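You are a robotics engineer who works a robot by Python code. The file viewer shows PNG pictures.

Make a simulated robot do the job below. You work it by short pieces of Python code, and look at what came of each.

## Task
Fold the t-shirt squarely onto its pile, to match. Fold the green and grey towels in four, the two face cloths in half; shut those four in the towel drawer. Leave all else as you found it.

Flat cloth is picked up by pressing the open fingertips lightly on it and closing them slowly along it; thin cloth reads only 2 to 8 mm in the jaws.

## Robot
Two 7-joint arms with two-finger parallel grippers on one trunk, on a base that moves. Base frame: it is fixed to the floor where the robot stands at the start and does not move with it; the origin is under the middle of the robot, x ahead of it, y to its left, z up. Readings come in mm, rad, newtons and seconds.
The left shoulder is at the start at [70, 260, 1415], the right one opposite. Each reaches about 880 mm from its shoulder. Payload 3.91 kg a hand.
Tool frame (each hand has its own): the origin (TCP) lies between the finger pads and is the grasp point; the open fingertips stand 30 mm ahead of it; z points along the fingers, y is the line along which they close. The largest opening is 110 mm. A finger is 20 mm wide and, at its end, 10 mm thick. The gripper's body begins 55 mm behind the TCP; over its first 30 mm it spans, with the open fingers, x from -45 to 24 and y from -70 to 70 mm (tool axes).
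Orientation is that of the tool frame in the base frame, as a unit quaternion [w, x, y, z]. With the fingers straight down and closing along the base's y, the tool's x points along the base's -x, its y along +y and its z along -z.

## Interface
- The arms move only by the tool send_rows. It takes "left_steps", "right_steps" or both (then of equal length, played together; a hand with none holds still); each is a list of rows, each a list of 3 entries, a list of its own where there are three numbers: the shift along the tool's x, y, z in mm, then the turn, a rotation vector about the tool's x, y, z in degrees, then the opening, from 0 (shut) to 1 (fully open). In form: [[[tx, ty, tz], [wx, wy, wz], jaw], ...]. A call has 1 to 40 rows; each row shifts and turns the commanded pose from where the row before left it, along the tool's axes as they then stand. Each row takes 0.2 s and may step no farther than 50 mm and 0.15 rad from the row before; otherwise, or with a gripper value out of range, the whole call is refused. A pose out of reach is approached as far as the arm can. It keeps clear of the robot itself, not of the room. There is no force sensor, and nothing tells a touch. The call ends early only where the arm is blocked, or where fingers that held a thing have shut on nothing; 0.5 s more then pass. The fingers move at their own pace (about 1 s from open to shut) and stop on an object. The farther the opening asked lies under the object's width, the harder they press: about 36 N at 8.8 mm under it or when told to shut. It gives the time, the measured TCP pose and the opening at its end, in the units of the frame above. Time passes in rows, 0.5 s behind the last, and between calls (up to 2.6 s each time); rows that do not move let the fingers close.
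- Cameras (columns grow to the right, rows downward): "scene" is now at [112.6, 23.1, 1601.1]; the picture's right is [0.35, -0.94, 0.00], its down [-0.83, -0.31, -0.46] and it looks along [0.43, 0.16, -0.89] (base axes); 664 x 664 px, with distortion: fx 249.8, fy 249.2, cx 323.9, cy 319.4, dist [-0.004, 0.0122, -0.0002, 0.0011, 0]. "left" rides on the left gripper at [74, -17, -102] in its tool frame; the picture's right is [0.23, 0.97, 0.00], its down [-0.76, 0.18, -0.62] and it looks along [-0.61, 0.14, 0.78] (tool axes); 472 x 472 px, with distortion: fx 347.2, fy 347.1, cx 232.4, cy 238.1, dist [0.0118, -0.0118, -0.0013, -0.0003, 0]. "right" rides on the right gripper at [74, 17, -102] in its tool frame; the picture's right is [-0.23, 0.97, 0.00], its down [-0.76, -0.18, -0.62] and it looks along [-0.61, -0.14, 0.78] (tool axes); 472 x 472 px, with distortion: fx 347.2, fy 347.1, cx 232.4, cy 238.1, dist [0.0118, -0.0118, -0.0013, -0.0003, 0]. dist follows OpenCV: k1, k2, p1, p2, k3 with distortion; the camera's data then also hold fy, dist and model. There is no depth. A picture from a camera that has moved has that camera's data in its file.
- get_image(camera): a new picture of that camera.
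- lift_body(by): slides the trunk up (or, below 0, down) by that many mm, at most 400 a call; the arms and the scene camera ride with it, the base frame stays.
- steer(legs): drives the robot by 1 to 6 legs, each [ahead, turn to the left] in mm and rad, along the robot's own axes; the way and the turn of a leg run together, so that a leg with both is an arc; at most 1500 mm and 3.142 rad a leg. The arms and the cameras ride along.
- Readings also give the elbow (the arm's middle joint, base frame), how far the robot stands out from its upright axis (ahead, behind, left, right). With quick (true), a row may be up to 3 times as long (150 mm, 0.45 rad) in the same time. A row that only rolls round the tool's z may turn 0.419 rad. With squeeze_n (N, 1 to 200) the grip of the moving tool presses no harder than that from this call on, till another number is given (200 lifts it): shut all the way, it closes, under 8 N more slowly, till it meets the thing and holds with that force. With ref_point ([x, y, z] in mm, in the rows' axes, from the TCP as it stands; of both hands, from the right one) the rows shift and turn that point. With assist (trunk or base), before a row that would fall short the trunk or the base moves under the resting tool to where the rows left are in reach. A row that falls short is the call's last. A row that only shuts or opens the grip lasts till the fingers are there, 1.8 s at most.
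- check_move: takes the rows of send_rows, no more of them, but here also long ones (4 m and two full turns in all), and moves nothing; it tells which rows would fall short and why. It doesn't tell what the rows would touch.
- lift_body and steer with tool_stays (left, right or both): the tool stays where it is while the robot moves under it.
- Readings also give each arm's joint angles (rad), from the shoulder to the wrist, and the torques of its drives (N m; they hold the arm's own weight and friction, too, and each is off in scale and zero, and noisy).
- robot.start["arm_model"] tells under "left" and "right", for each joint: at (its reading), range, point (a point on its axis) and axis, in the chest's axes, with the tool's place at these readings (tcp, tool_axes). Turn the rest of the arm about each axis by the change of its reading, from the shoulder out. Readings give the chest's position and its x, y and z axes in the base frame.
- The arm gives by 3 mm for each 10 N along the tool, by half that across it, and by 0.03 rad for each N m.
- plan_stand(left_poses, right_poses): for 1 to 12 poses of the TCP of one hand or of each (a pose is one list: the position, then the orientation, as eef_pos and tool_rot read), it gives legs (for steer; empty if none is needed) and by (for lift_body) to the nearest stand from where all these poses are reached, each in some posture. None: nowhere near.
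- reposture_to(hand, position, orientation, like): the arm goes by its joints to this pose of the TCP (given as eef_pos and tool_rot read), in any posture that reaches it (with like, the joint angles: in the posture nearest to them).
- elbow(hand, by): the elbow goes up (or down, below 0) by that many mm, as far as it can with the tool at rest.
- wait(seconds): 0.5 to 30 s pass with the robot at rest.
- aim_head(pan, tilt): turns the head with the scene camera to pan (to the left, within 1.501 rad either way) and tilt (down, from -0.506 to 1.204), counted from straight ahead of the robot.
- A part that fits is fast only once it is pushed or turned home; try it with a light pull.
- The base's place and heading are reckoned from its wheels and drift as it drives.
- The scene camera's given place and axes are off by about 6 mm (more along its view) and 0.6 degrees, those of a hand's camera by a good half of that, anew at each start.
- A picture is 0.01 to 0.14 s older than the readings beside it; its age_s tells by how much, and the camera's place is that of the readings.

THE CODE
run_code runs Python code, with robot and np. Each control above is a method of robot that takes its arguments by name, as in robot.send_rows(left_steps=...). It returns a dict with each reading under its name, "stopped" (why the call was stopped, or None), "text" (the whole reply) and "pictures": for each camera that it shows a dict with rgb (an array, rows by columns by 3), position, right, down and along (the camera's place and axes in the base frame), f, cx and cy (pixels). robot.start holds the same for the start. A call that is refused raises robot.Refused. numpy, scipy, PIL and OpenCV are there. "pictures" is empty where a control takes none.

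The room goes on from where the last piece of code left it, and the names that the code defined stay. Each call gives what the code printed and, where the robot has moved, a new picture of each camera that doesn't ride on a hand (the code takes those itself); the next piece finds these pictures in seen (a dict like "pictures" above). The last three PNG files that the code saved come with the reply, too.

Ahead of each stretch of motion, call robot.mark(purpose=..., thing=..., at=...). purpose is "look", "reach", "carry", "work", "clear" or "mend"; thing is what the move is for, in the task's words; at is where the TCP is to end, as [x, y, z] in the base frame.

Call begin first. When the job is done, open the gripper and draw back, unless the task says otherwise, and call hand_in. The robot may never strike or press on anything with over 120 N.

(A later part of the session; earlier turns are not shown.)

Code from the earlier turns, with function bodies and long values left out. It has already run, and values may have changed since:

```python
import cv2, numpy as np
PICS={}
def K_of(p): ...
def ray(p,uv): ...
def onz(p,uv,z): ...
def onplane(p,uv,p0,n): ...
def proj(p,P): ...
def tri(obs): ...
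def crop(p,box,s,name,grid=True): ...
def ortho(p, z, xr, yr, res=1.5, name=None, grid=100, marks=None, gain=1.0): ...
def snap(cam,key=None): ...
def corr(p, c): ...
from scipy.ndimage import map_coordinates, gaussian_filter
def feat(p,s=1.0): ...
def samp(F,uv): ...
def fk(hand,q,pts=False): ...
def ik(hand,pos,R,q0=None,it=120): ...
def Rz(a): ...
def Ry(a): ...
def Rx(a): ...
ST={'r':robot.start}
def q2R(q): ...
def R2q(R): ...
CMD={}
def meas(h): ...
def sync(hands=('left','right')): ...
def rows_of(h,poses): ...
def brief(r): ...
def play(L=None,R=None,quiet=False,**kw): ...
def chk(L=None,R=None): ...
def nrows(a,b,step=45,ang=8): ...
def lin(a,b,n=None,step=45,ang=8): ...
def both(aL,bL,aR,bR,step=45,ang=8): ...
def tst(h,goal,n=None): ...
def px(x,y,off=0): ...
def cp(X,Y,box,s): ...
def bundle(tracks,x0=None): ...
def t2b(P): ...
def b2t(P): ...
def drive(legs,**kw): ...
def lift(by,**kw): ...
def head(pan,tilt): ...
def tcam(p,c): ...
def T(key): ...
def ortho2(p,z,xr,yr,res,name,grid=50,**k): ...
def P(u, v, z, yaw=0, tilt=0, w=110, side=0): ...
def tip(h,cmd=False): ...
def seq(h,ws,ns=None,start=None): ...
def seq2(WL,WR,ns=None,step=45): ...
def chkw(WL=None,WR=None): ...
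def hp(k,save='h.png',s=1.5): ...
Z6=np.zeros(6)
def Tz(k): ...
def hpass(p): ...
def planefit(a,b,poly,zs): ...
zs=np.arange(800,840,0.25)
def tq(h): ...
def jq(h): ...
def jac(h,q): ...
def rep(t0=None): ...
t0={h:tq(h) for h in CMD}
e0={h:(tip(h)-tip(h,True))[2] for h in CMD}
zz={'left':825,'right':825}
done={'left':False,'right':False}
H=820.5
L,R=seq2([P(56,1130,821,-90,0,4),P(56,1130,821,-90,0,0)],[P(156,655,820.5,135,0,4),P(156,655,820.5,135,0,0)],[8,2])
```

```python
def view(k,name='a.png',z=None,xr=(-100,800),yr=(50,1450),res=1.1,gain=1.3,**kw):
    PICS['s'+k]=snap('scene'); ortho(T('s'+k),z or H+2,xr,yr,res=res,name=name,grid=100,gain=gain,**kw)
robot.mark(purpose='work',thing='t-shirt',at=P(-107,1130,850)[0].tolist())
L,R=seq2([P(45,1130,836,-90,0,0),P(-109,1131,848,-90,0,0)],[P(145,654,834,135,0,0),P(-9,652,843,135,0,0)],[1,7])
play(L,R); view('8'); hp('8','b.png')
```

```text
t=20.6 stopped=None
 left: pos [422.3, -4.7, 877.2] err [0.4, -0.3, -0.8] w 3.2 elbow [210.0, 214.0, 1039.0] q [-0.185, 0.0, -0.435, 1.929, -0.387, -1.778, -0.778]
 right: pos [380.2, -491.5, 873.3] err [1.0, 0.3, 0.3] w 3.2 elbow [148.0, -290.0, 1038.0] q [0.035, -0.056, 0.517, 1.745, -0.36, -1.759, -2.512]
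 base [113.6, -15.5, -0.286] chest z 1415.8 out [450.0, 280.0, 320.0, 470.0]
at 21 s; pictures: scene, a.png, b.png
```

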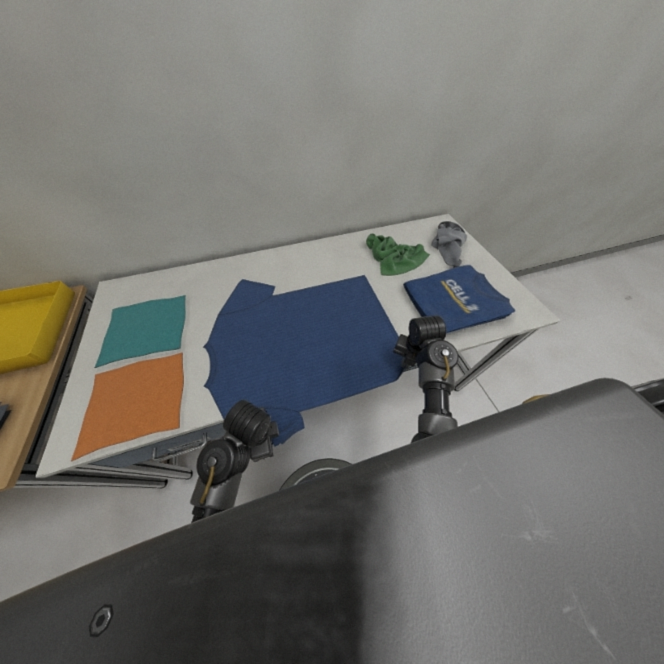

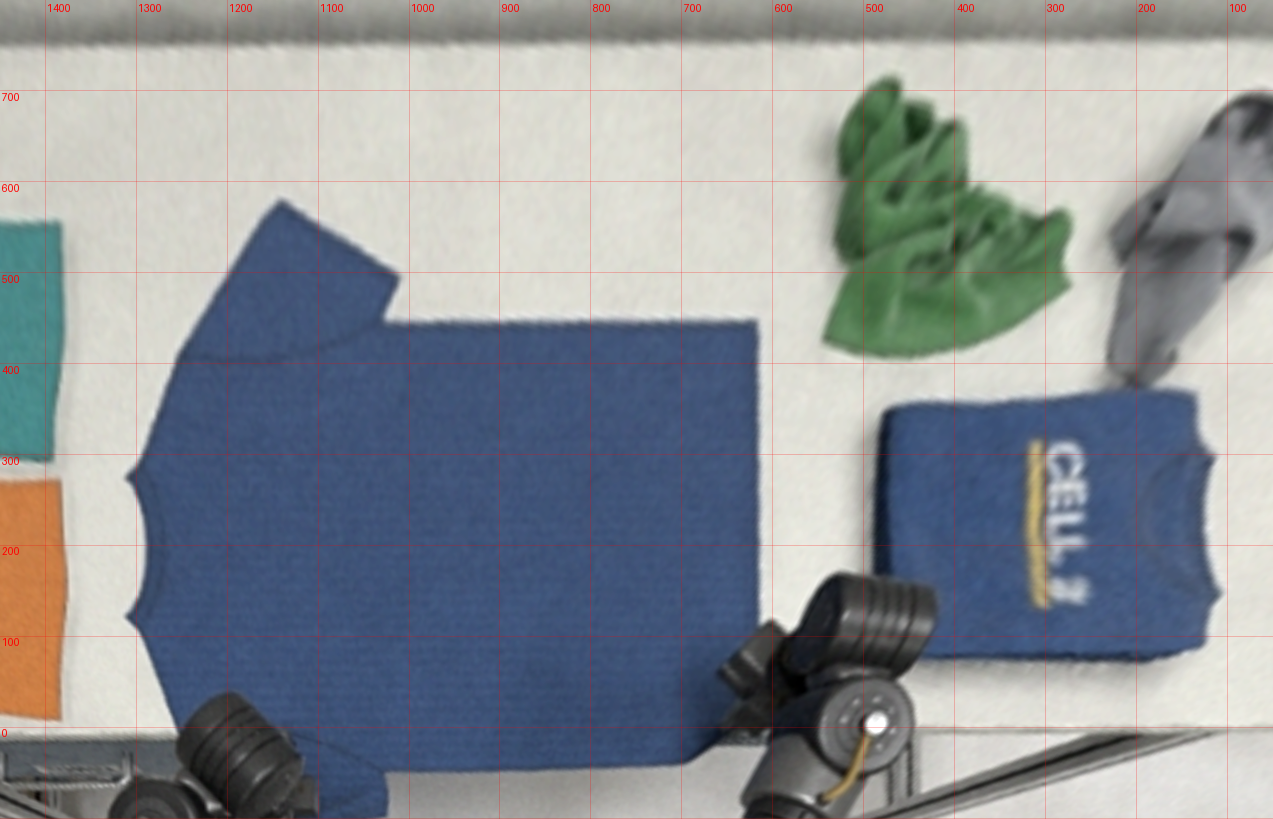

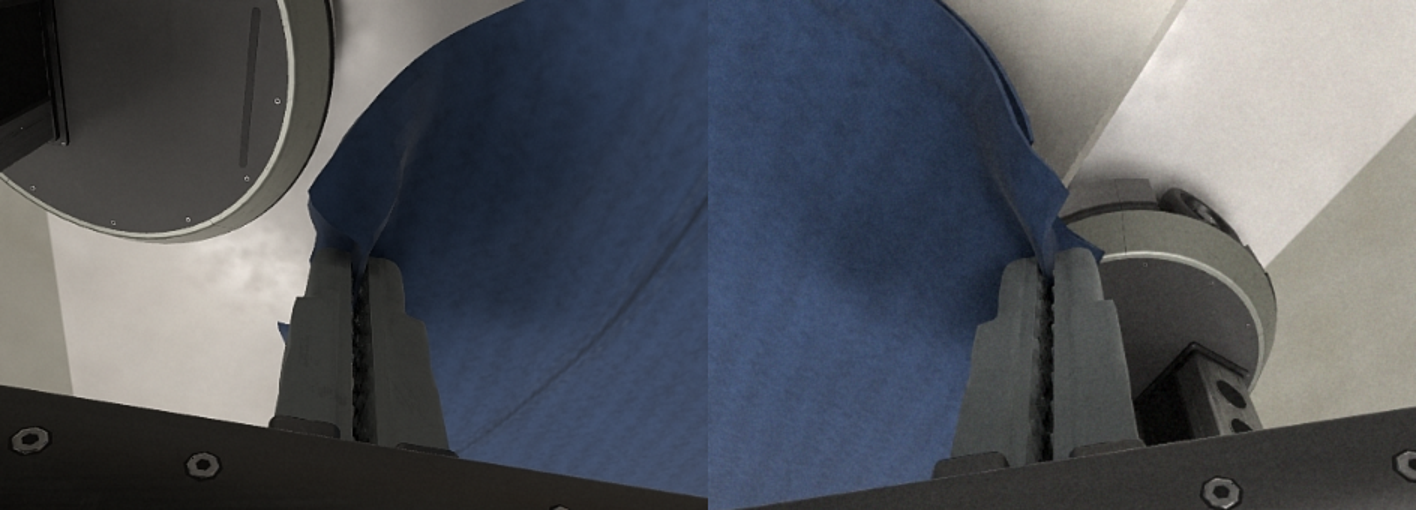

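```python
L=[];R=[]
N=15
for i in range(1,N+1):
    ph=np.radians(10+(180-10)*i/N); c,s=np.cos(ph),np.sin(ph); f=i/N
    rl=173-22*f; rr=73-18*f
    L.append(P(65-rl*c,1132,H+6+14*f+138*s,-90,22*s**1.0 if f<1 else 0,0))
    R.append(P(65-rr*c,651,H+10+8*f+52*s,135,0,0))
for X in (L,R): print([nrows(a,b,50,8.5) for a,b in zip(X[:-1],X[1:])])
if 'short' not in chk(L,R)['text']:
    robot.mark(purpose='work',thing='t-shirt',at=L[-1][0].tolist())
    play(L,R); view('9',yr=(500,1450),xr=(-100,650),res=0.8); hp('9','b.png')
```

```text
[1, 1, 1, 1, 1, 1, 1, 1, 1, 1, 1, 1, 1, 1]
[1, 1, 1, 1, 1, 1, 1, 1, 1, 1, 1, 1, 1, 1]
every row is in reach
t=24.6 stopped=None
 left: pos [733.8, -98.7, 869.7] err [0.4, -1.4, -0.8] w 3.2 elbow [500.0, 75.0, 1164.0] q [0.75, -0.152, -0.265, 0.572, -0.309, -1.321, -0.986]
 right: pos [502.8, -529.8, 868.4] err [0.4, 0.3, -0.1] w 3.2 elbow [239.0, -370.0, 1070.0] q [0.33, 0.094, 0.33, 1.292, -0.333, -1.637, -2.36]
 base [113.6, -15.5, -0.286] chest z 1415.8 out [680.0, 280.0, 320.0, 480.0]
at 25 s; pictures: scene, a.png, b.png
```

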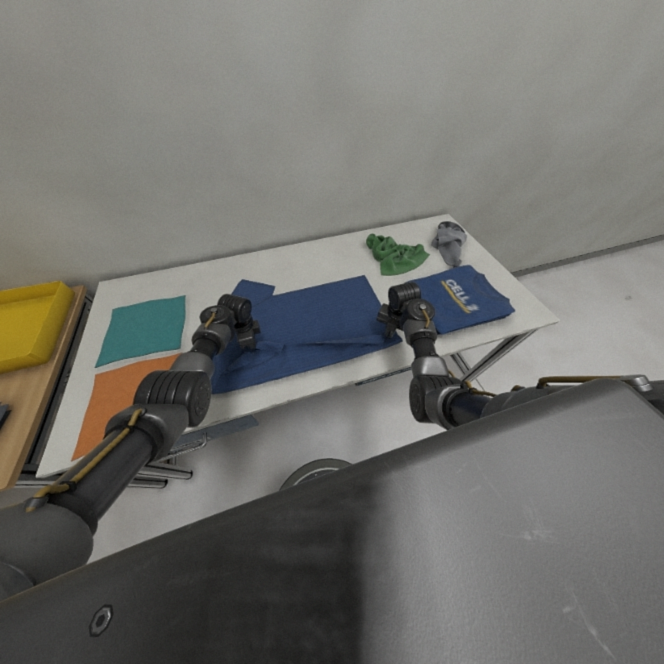

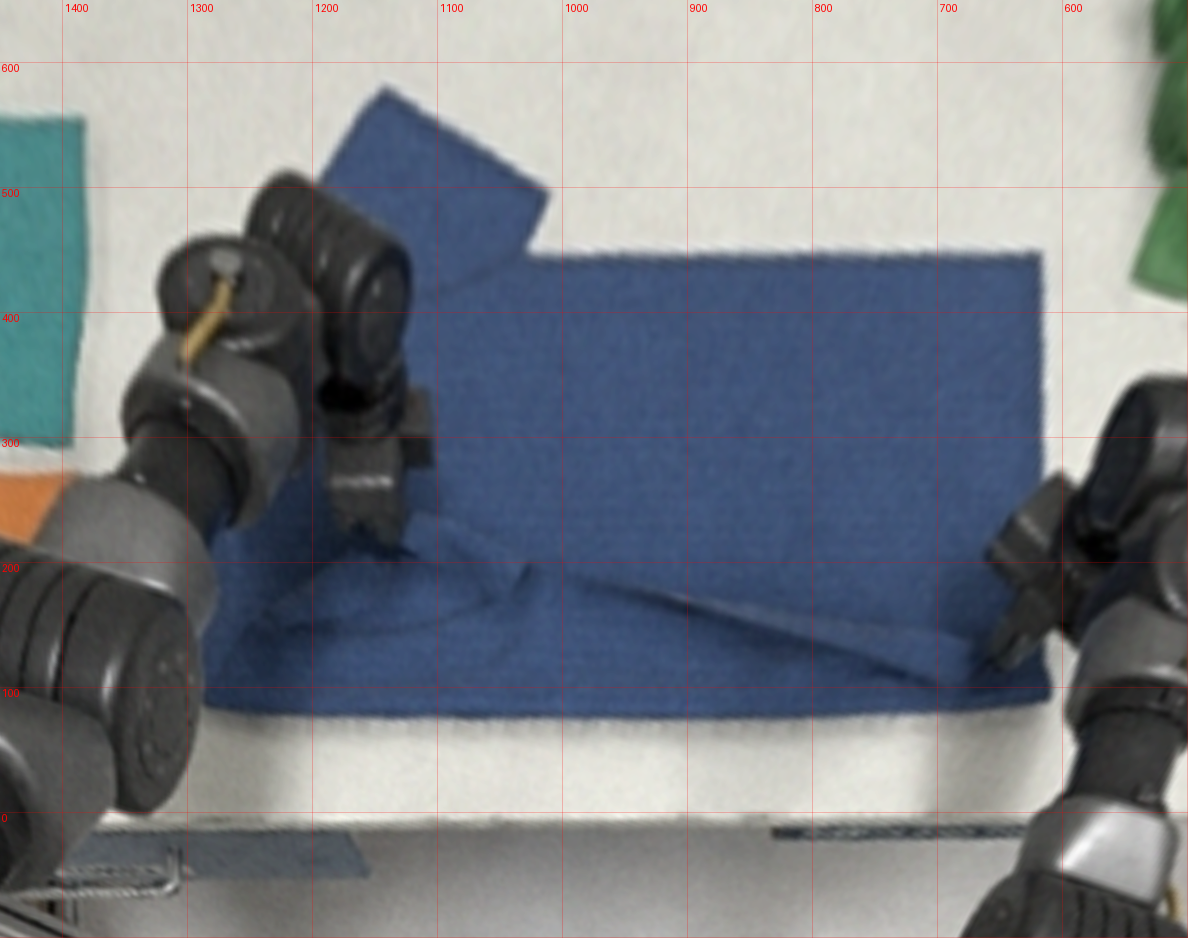

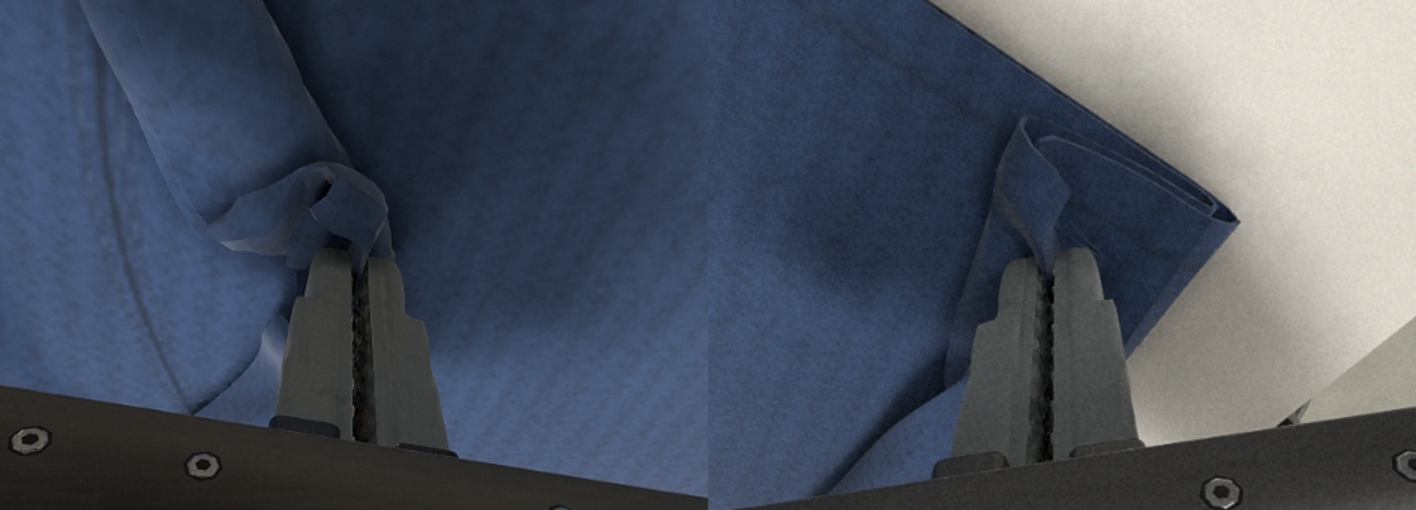

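```python
WL=[P(170,1132,H+85,-90,8,0),P(105,1132,H+132,-90,18,0),P(140,1132,H+108,-90,8,0),P(172,1132,H+68,-90,-4,0),P(196,1132,H+20,-90,-15,0)]
WR=[P(98,651,H+42,135,0,0),P(62,651,H+56,135,0,0),P(72,651,H+48,135,-3,0),P(84,651,H+35,135,-9,0),P(92,651,H+19,135,-15,0)]
L,R=seq2(WL,WR,[2,2,2,2,2])
if 'short' not in chk(L,R)['text']:
    robot.mark(purpose='mend',thing='t-shirt',at=L[-1][0].tolist())
    play(L,R); view('10',yr=(500,1450),xr=(-100,650),res=0.8); hp('10','b.png')
```

```text
left hand would fall short: row 10 (row 10: the arm is stretched; short by 12.0 mm and 0.035 rad; the last pose is in reach with the trunk moved by -50.0 mm; with assist the robot looks for a place from which the rows are in reach)
at 25 s; pictures: scene
```

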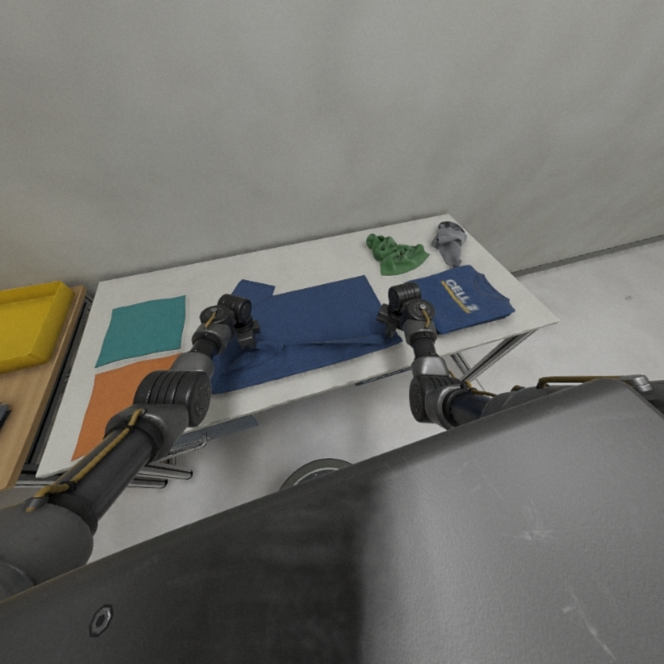

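```python
WL[-2]=P(172,1132,H+68,-90,-1,0); WL[-1]=P(194,1132,H+20,-90,-7,0)
L,R=seq2(WL,WR,[2,2,2,2,2])
if 'short' not in chk(L,R)['text']:
    robot.mark(purpose='mend',thing='t-shirt',at=L[-1][0].tolist())
    play(L,R); view('10',yr=(500,1450),xr=(-100,650),res=0.8); hp('10','b.png')
```

```text
every row is in reach
t=28.0 stopped=None
 left: pos [715.4, -93.2, 869.6] err [-0.4, -1.2, -0.7] w 3.2 elbow [506.0, 66.0, 1175.0] q [0.785, -0.173, -0.204, 0.485, -0.314, -1.398, -1.012]
 right: pos [483.4, -524.5, 868.0] err [0.3, -0.3, -0.5] w 3.2 elbow [264.0, -389.0, 1086.0] q [0.417, 0.124, 0.291, 1.126, -0.346, -1.824, -2.32]
 base [113.6, -15.5, -0.286] chest z 1415.8 out [680.0, 280.0, 330.0, 480.0]
at 28 s; pictures: scene, a.png, b.png
```

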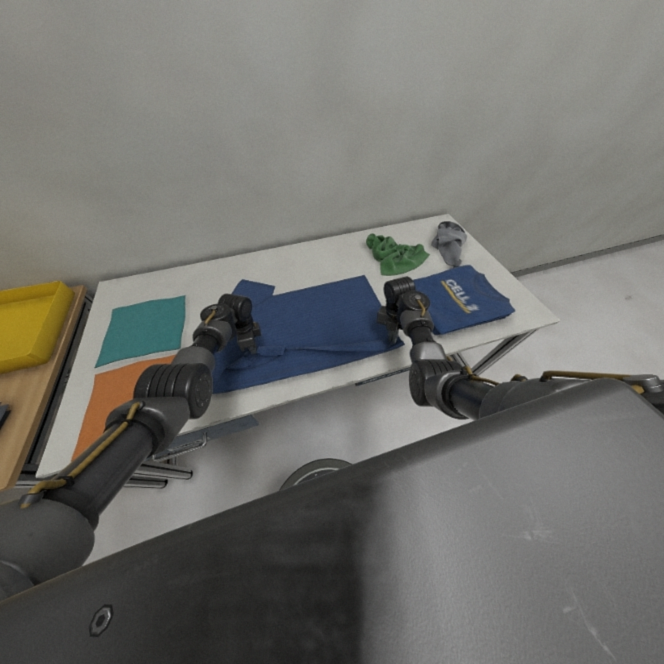

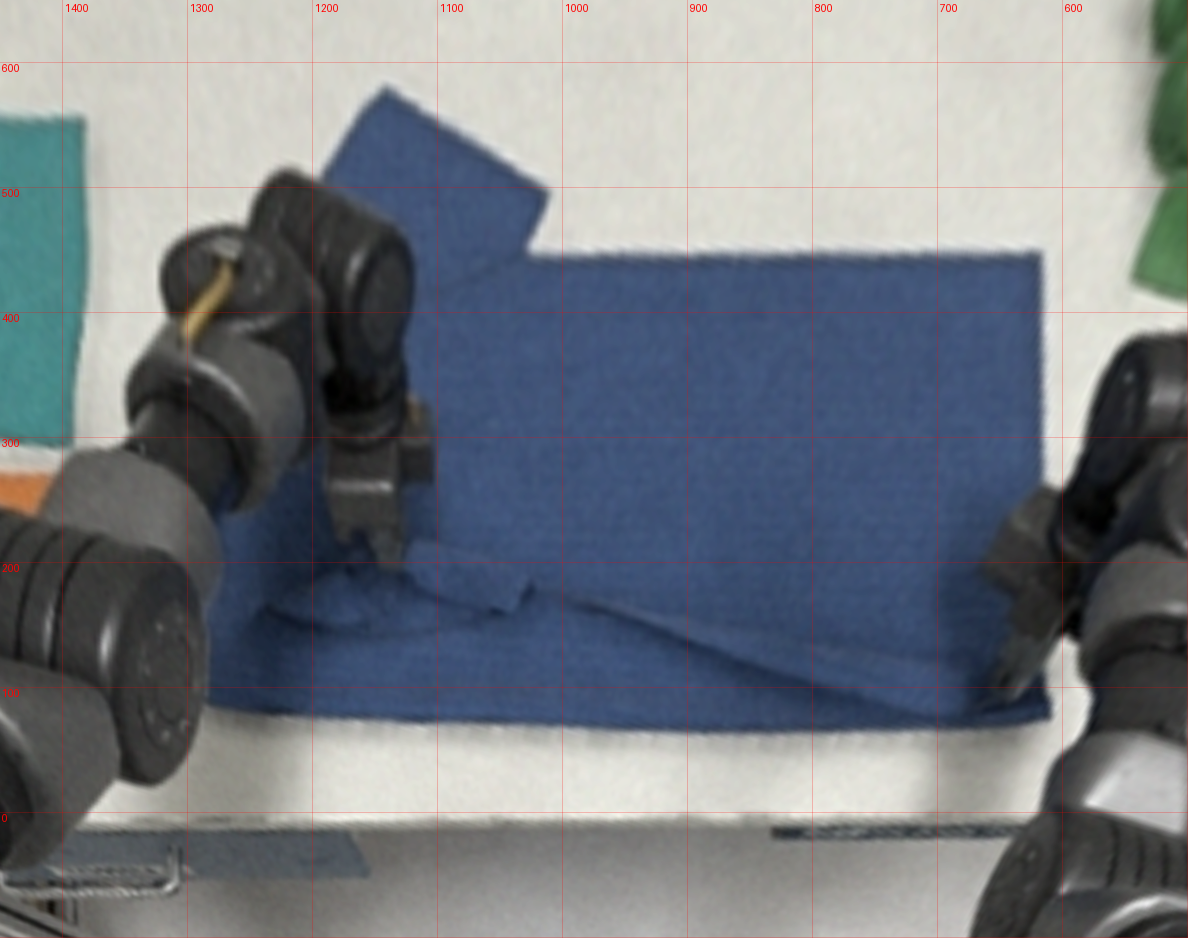

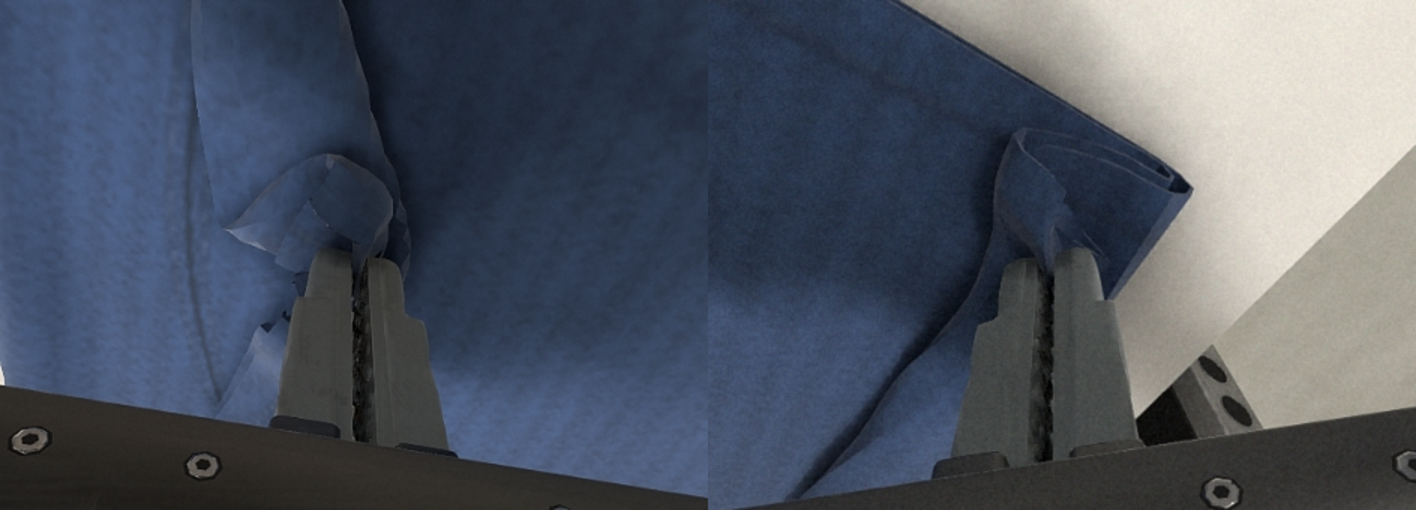

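```python
L,R=seq2([P(208,1132,H+24,-90,0,32),P(245,1132,H+40,-90,12,40)],[P(108,648,H+22,135,-10,32),P(150,640,H+38,135,-3,40)],[3,3])
if 'short' not in chk(L,R)['text']:
    robot.mark(purpose='clear',thing='t-shirt',at=L[-1][0].tolist())
    play(L,R); view('11',yr=(500,1450),xr=(-100,650),res=0.8); hp('11','b.png')
```

```text
every row is in reach
t=30.6 stopped=None
 left: pos [755.2, -104.6, 889.0] err [0.0, -0.7, -0.8] w 40.3 elbow [483.0, 98.0, 1137.0] q [0.661, -0.094, -0.386, 0.829, -0.29, -1.272, -0.916]
 right: pos [530.1, -549.7, 888.2] err [0.6, 0.0, -0.3] w 40.3 elbow [276.0, -397.0, 1094.0] q [0.461, 0.136, 0.314, 1.14, -0.365, -1.679, -2.325]
 base [113.6, -15.5, -0.286] chest z 1415.8 out [680.0, 280.0, 320.0, 490.0]
at 31 s; pictures: scene, a.png, b.png
```

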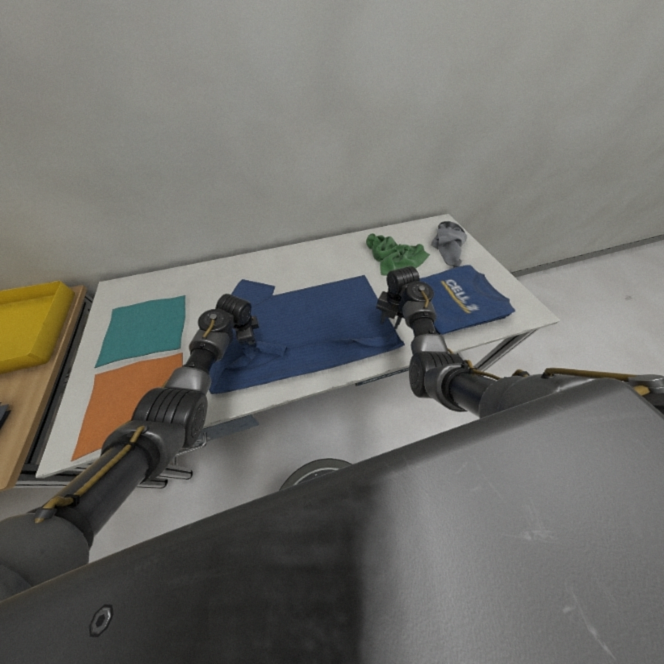

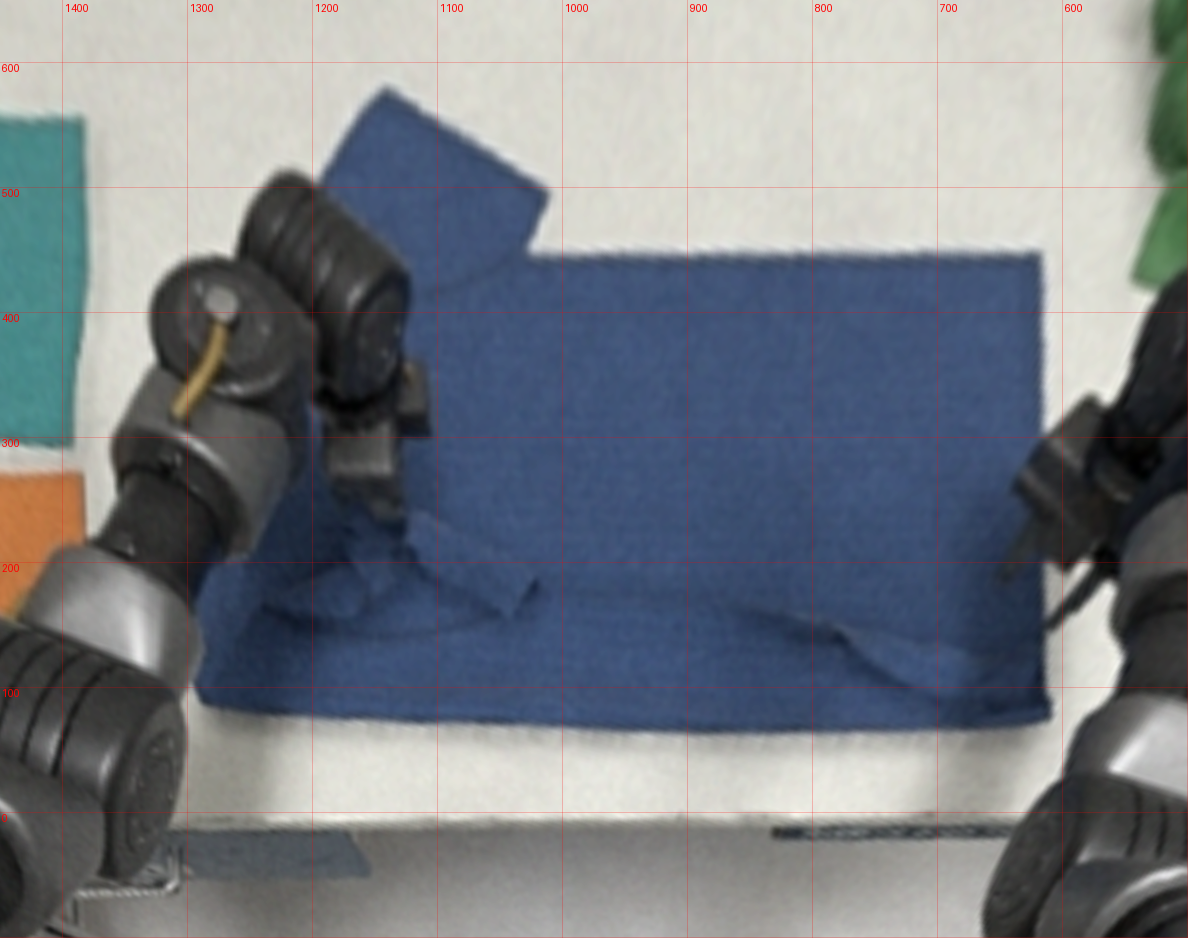

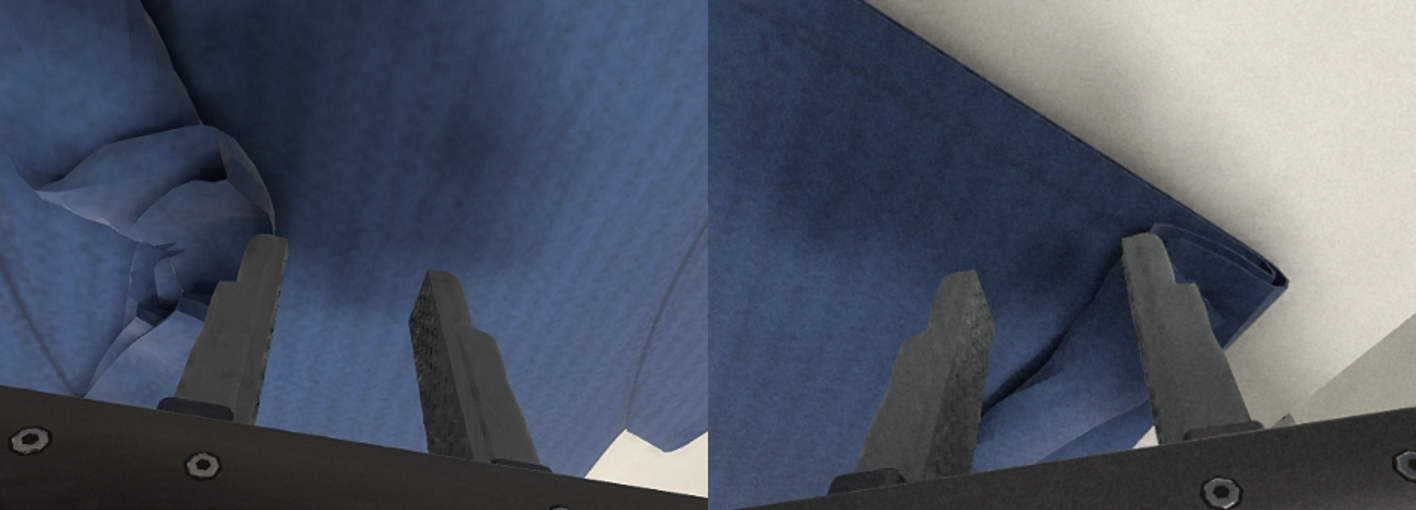

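```python
WL=[P(190,1118,H+38,-90,8,0),P(152,1118,H+20,-90,8,0),P(152,1118,H+8.5,-90,8,0),P(290,1118,H+11,-90,30,0),P(305,1118,H+40,-90,33,0)]
WR=[P(115,668,H+36,135,0,0),P(96,672,H+20,135,0,0),P(96,672,H+7,135,0,0),P(185,668,H+6.5,135,5,0),P(200,664,H+40,135,8,0)]
L,R=seq2(WL,WR,[2,2,1,7,1])
if 'short' not in chk(L,R)['text']:
    robot.mark(purpose='mend',thing='t-shirt',at=L[-1][0].tolist())
    play(L,R); view('12',yr=(500,1450),xr=(-100,650),res=0.8); hp('12','b.png')
```

```text
every row is in reach
t=33.9 stopped=None
 left: pos [798.8, -132.8, 884.3] err [-0.1, -1.1, -1.4] w 1.8 elbow [486.0, 104.0, 1137.0] q [0.677, -0.058, -0.682, 0.766, -0.044, -0.876, -0.862]
 right: pos [578.7, -539.7, 890.0] err [-0.1, -0.2, -0.2] w 0.0 elbow [280.0, -388.0, 1093.0] q [0.461, 0.115, 0.251, 1.148, -0.298, -1.482, -2.323]
 base [113.6, -15.5, -0.286] chest z 1415.7 out [720.0, 280.0, 320.0, 460.0]
at 34 s; pictures: scene, a.png, b.png
```

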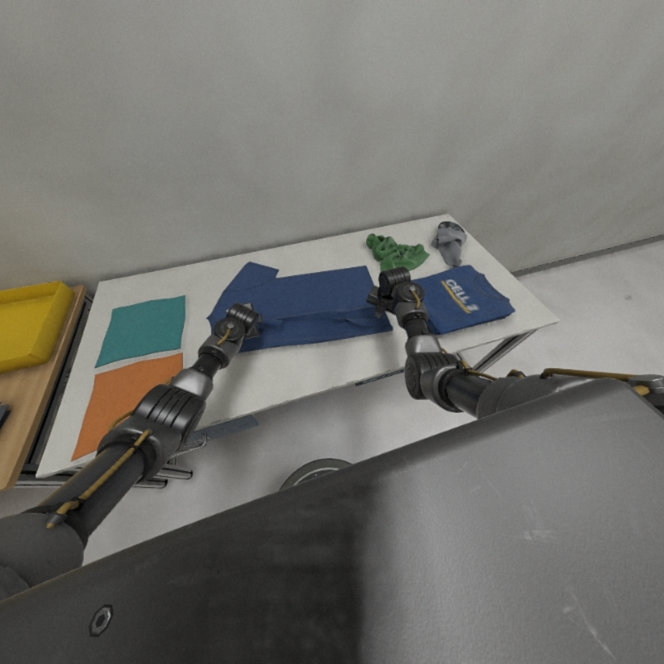

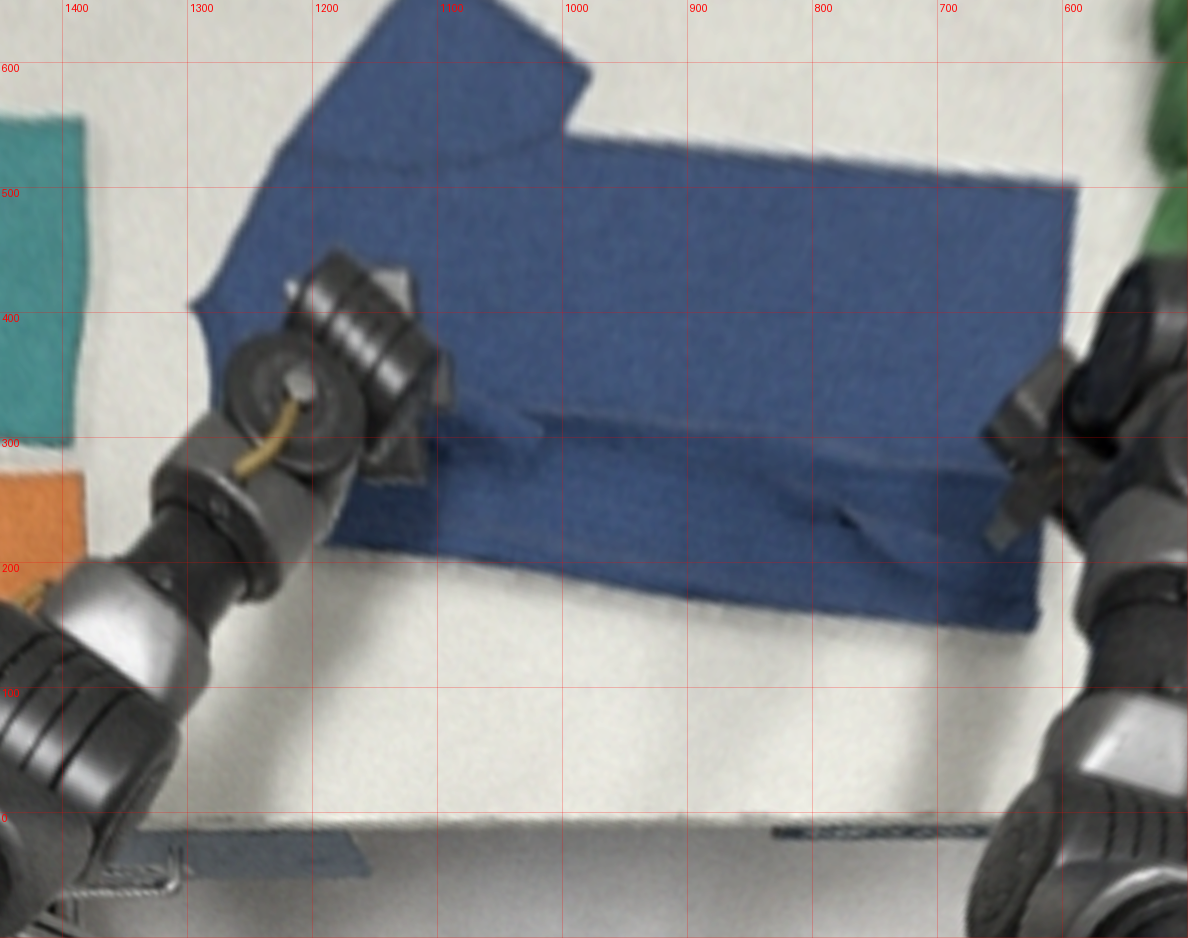

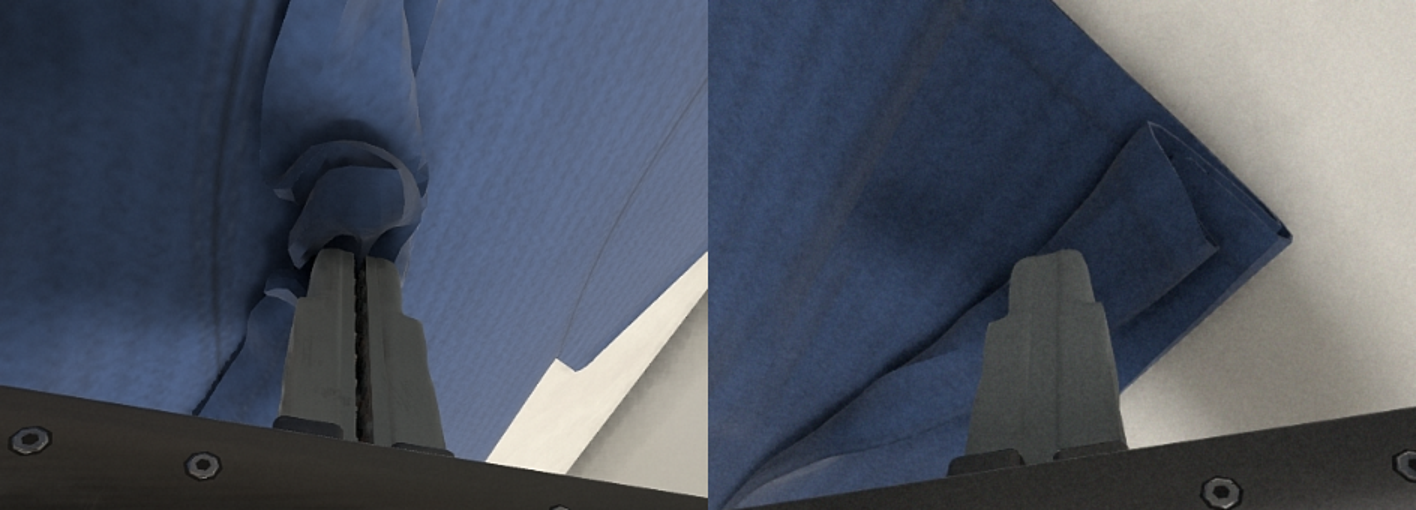

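```python
def enh(p,box,s,name,g=0.6):
    q=dict(p); q['rgb']=(255*(p['rgb']/255.)**g).astype(np.uint8); crop(q,box,s,name)
enh(PICS['l12'],(120,0,360,300),3.5,'a.png')
enh(PICS['s12'],(190,245,410,365),6,'b.png')
enh(PICS['l11'],(0,0,260,300),3.5,'c.png')
```

```text
at 34 s; pictures: a.png, b.png, c.png
```

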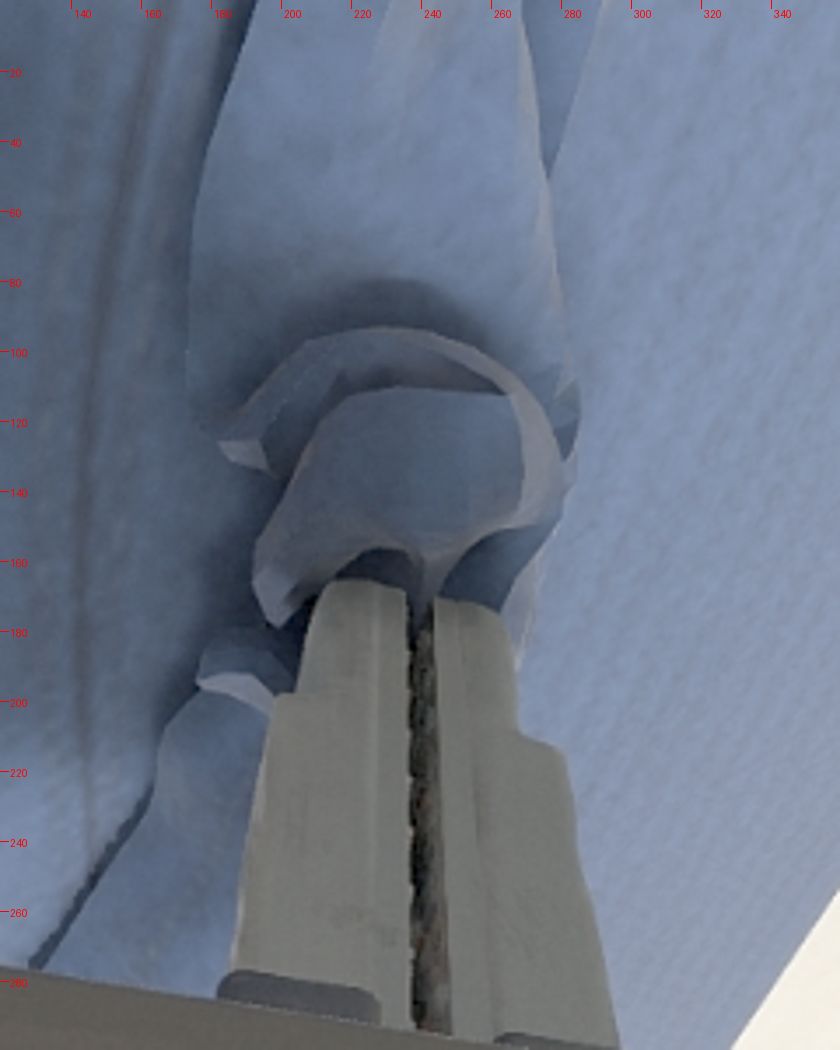

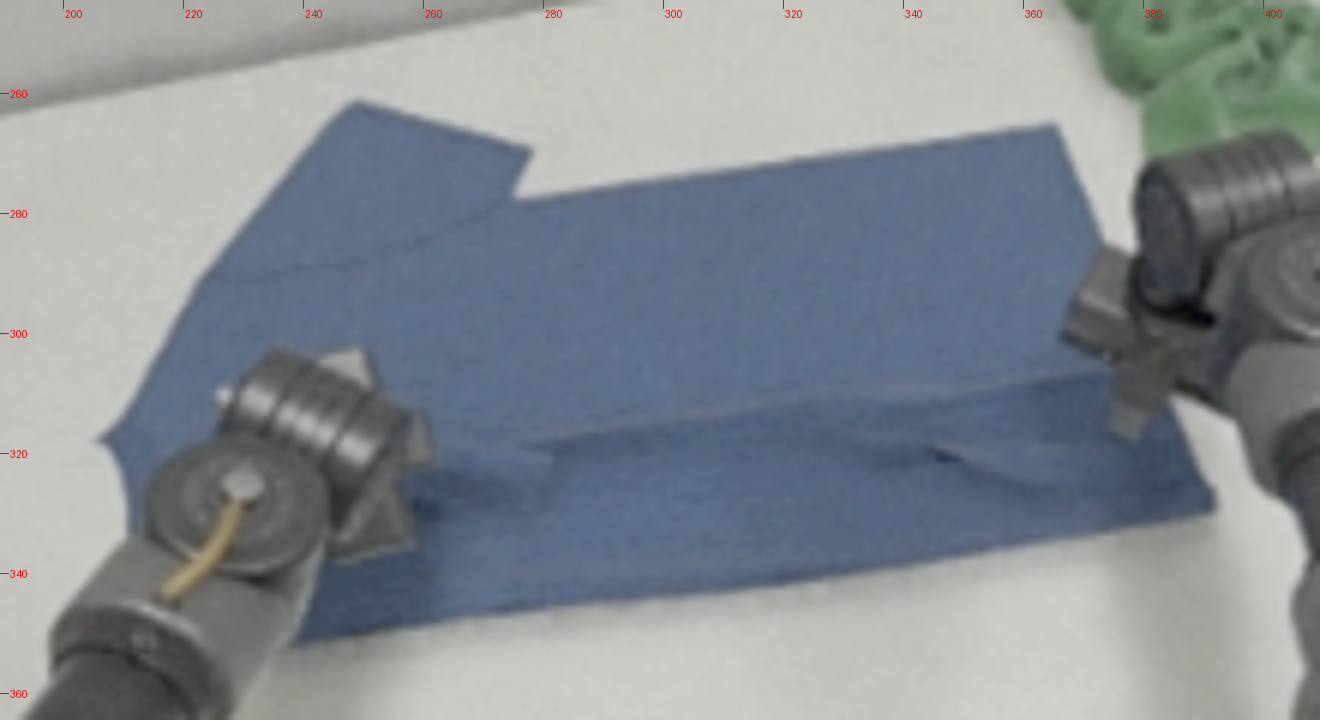

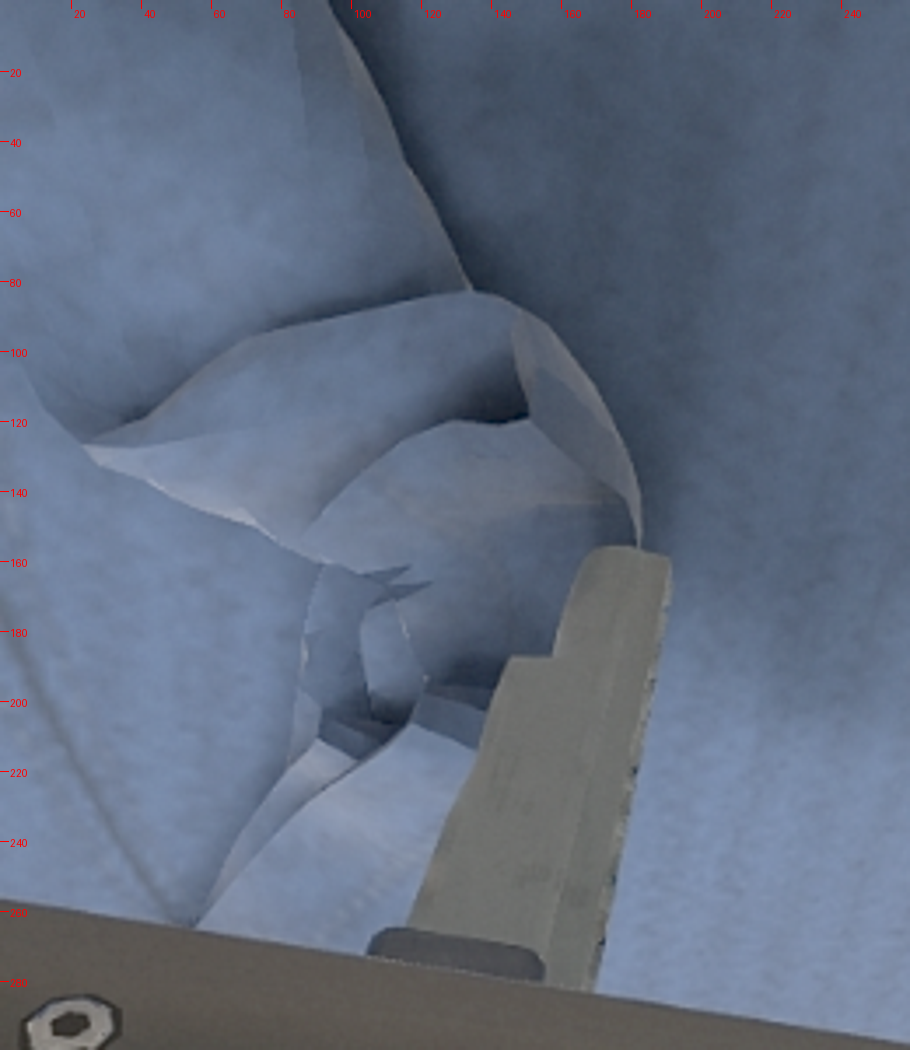

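```python
WL=[P(308,1118,H+44,-90,33,26),P(290,1150,H+85,-90,22,26),P(250,1205,H+45,-90,8,0),P(234,1210,H+18,-90,5,0),P(234,1210,H+4.5,-90,5,0)]
WR=[P(200,664,H+40,135,8,0),P(190,668,H+38,135,4,0),P(175,676,H+30,135,0,0),P(167,680,H+18,135,0,0),P(167,680,H+4,135,0,0)]
L,R=seq2(WL,WR,[2,2,2,1,1])
if 'short' not in chk(L,R)['text']:
    robot.mark(purpose='mend',thing='t-shirt',at=P(100,1210,H+4)[0].tolist())
    play(L,R,quiet=True); rep(); view('13',yr=(500,1450),xr=(-100,700),res=0.8); hp('13','b.png')
```

```text
every row is in reach
left cmd [ 234. 1210.  825.] err [-0.1 -0.3  0.3] w 0.0 tq [22.01 -1.38  0.69  4.81  0.28 -0.17  0.01]
right cmd [167.  680.  824.5] err [-0.6  0.8  1.6] w 0.0 tq [21.77  2.81 -0.11  6.51  0.03 -0.09  0.01]
at 36 s; pictures: scene, a.png, b.png
```

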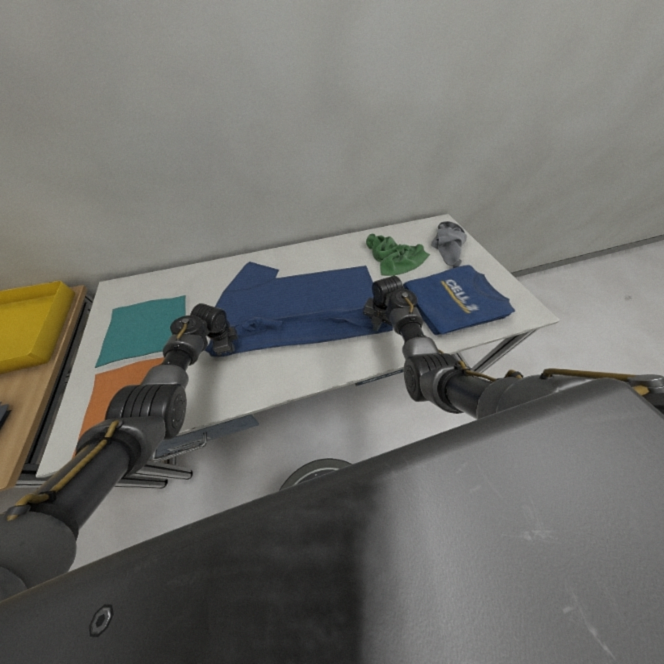

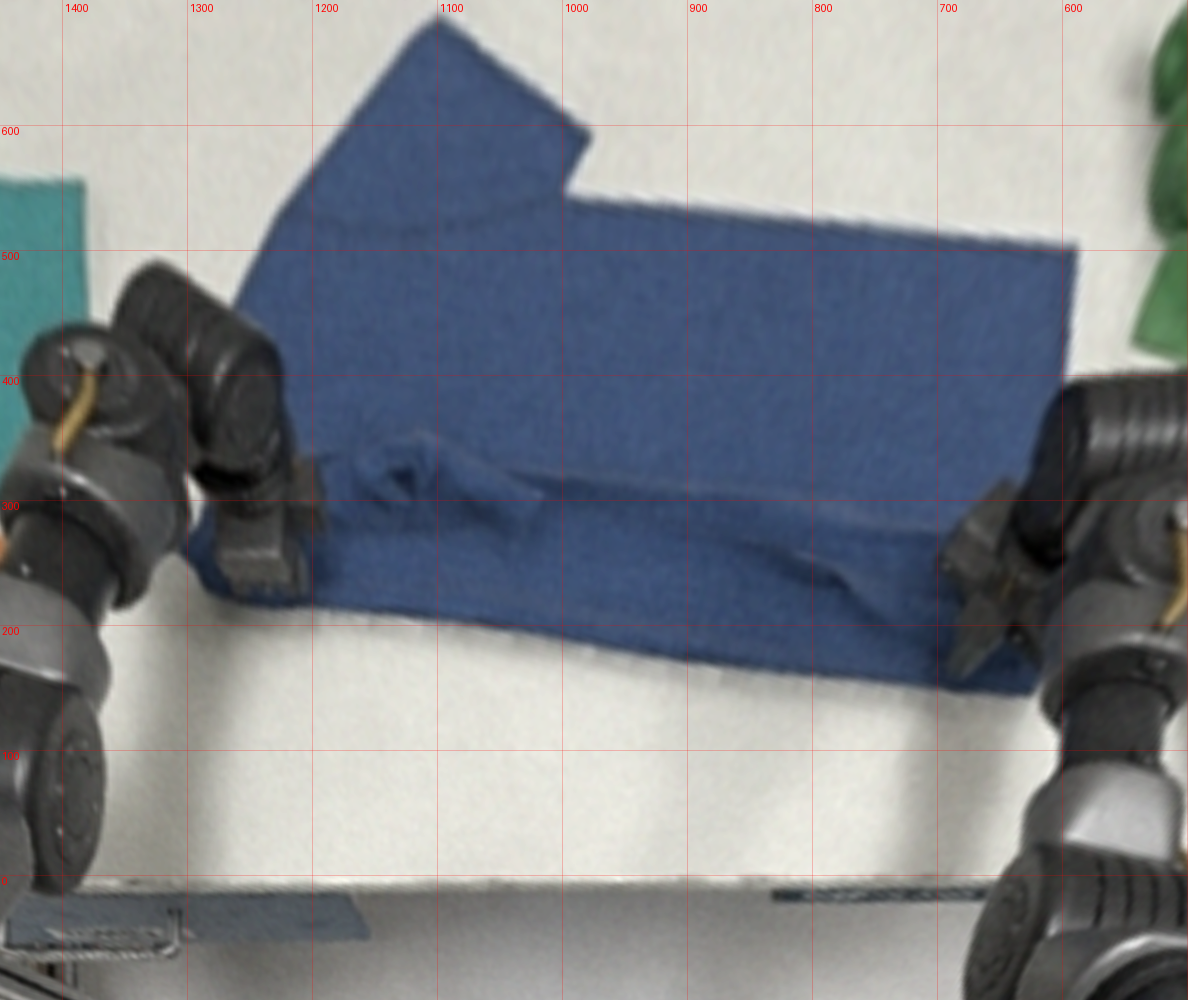

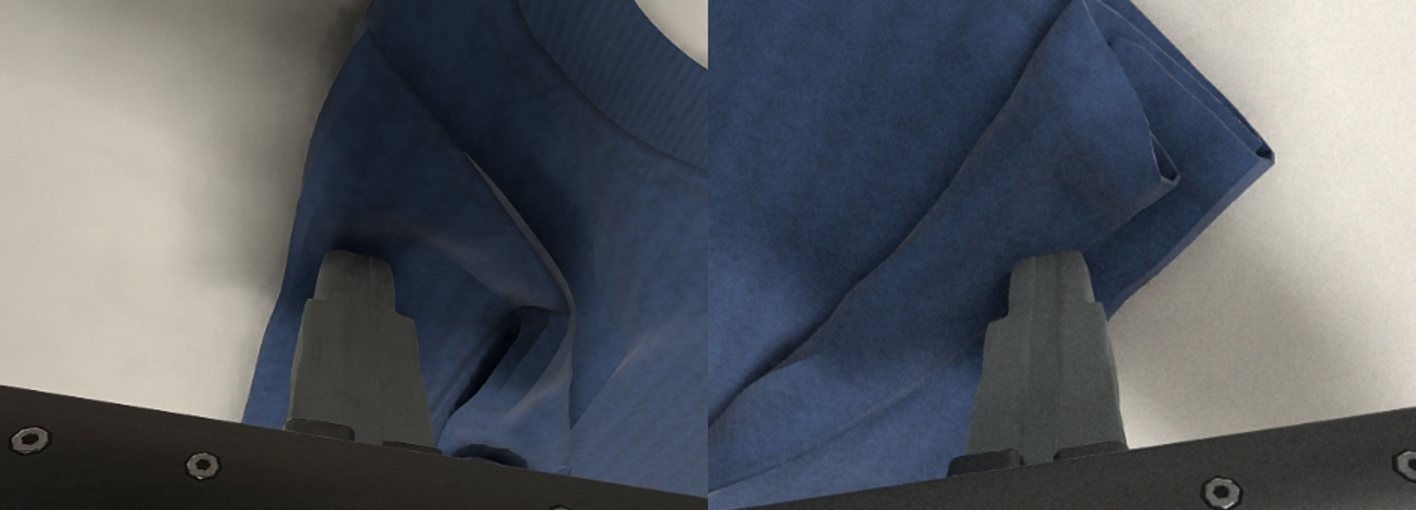

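```python
L,R=seq2([P(98,1211,H+3.5,-90,5,0)],[P(90,677,H+4,135,0,0)],[8])
play(L,R,quiet=True); rep(); view('14',yr=(500,1450),xr=(-100,700),res=0.8); hp('14','b.png')
```

```text
left cmd [  98. 1211.  824.] err [ 0.6 -0.7  0.5] w 0.0 tq [14.5  -1.88  0.51  5.37  0.05 -0.35 -0.03]
right cmd [ 90.  677.  824.5] err [0.4 0.2 1.4] w 0.0 tq [16.15  2.47 -0.2   6.6  -0.02 -0.18  0.  ]
at 39 s; pictures: scene, a.png, b.png
```

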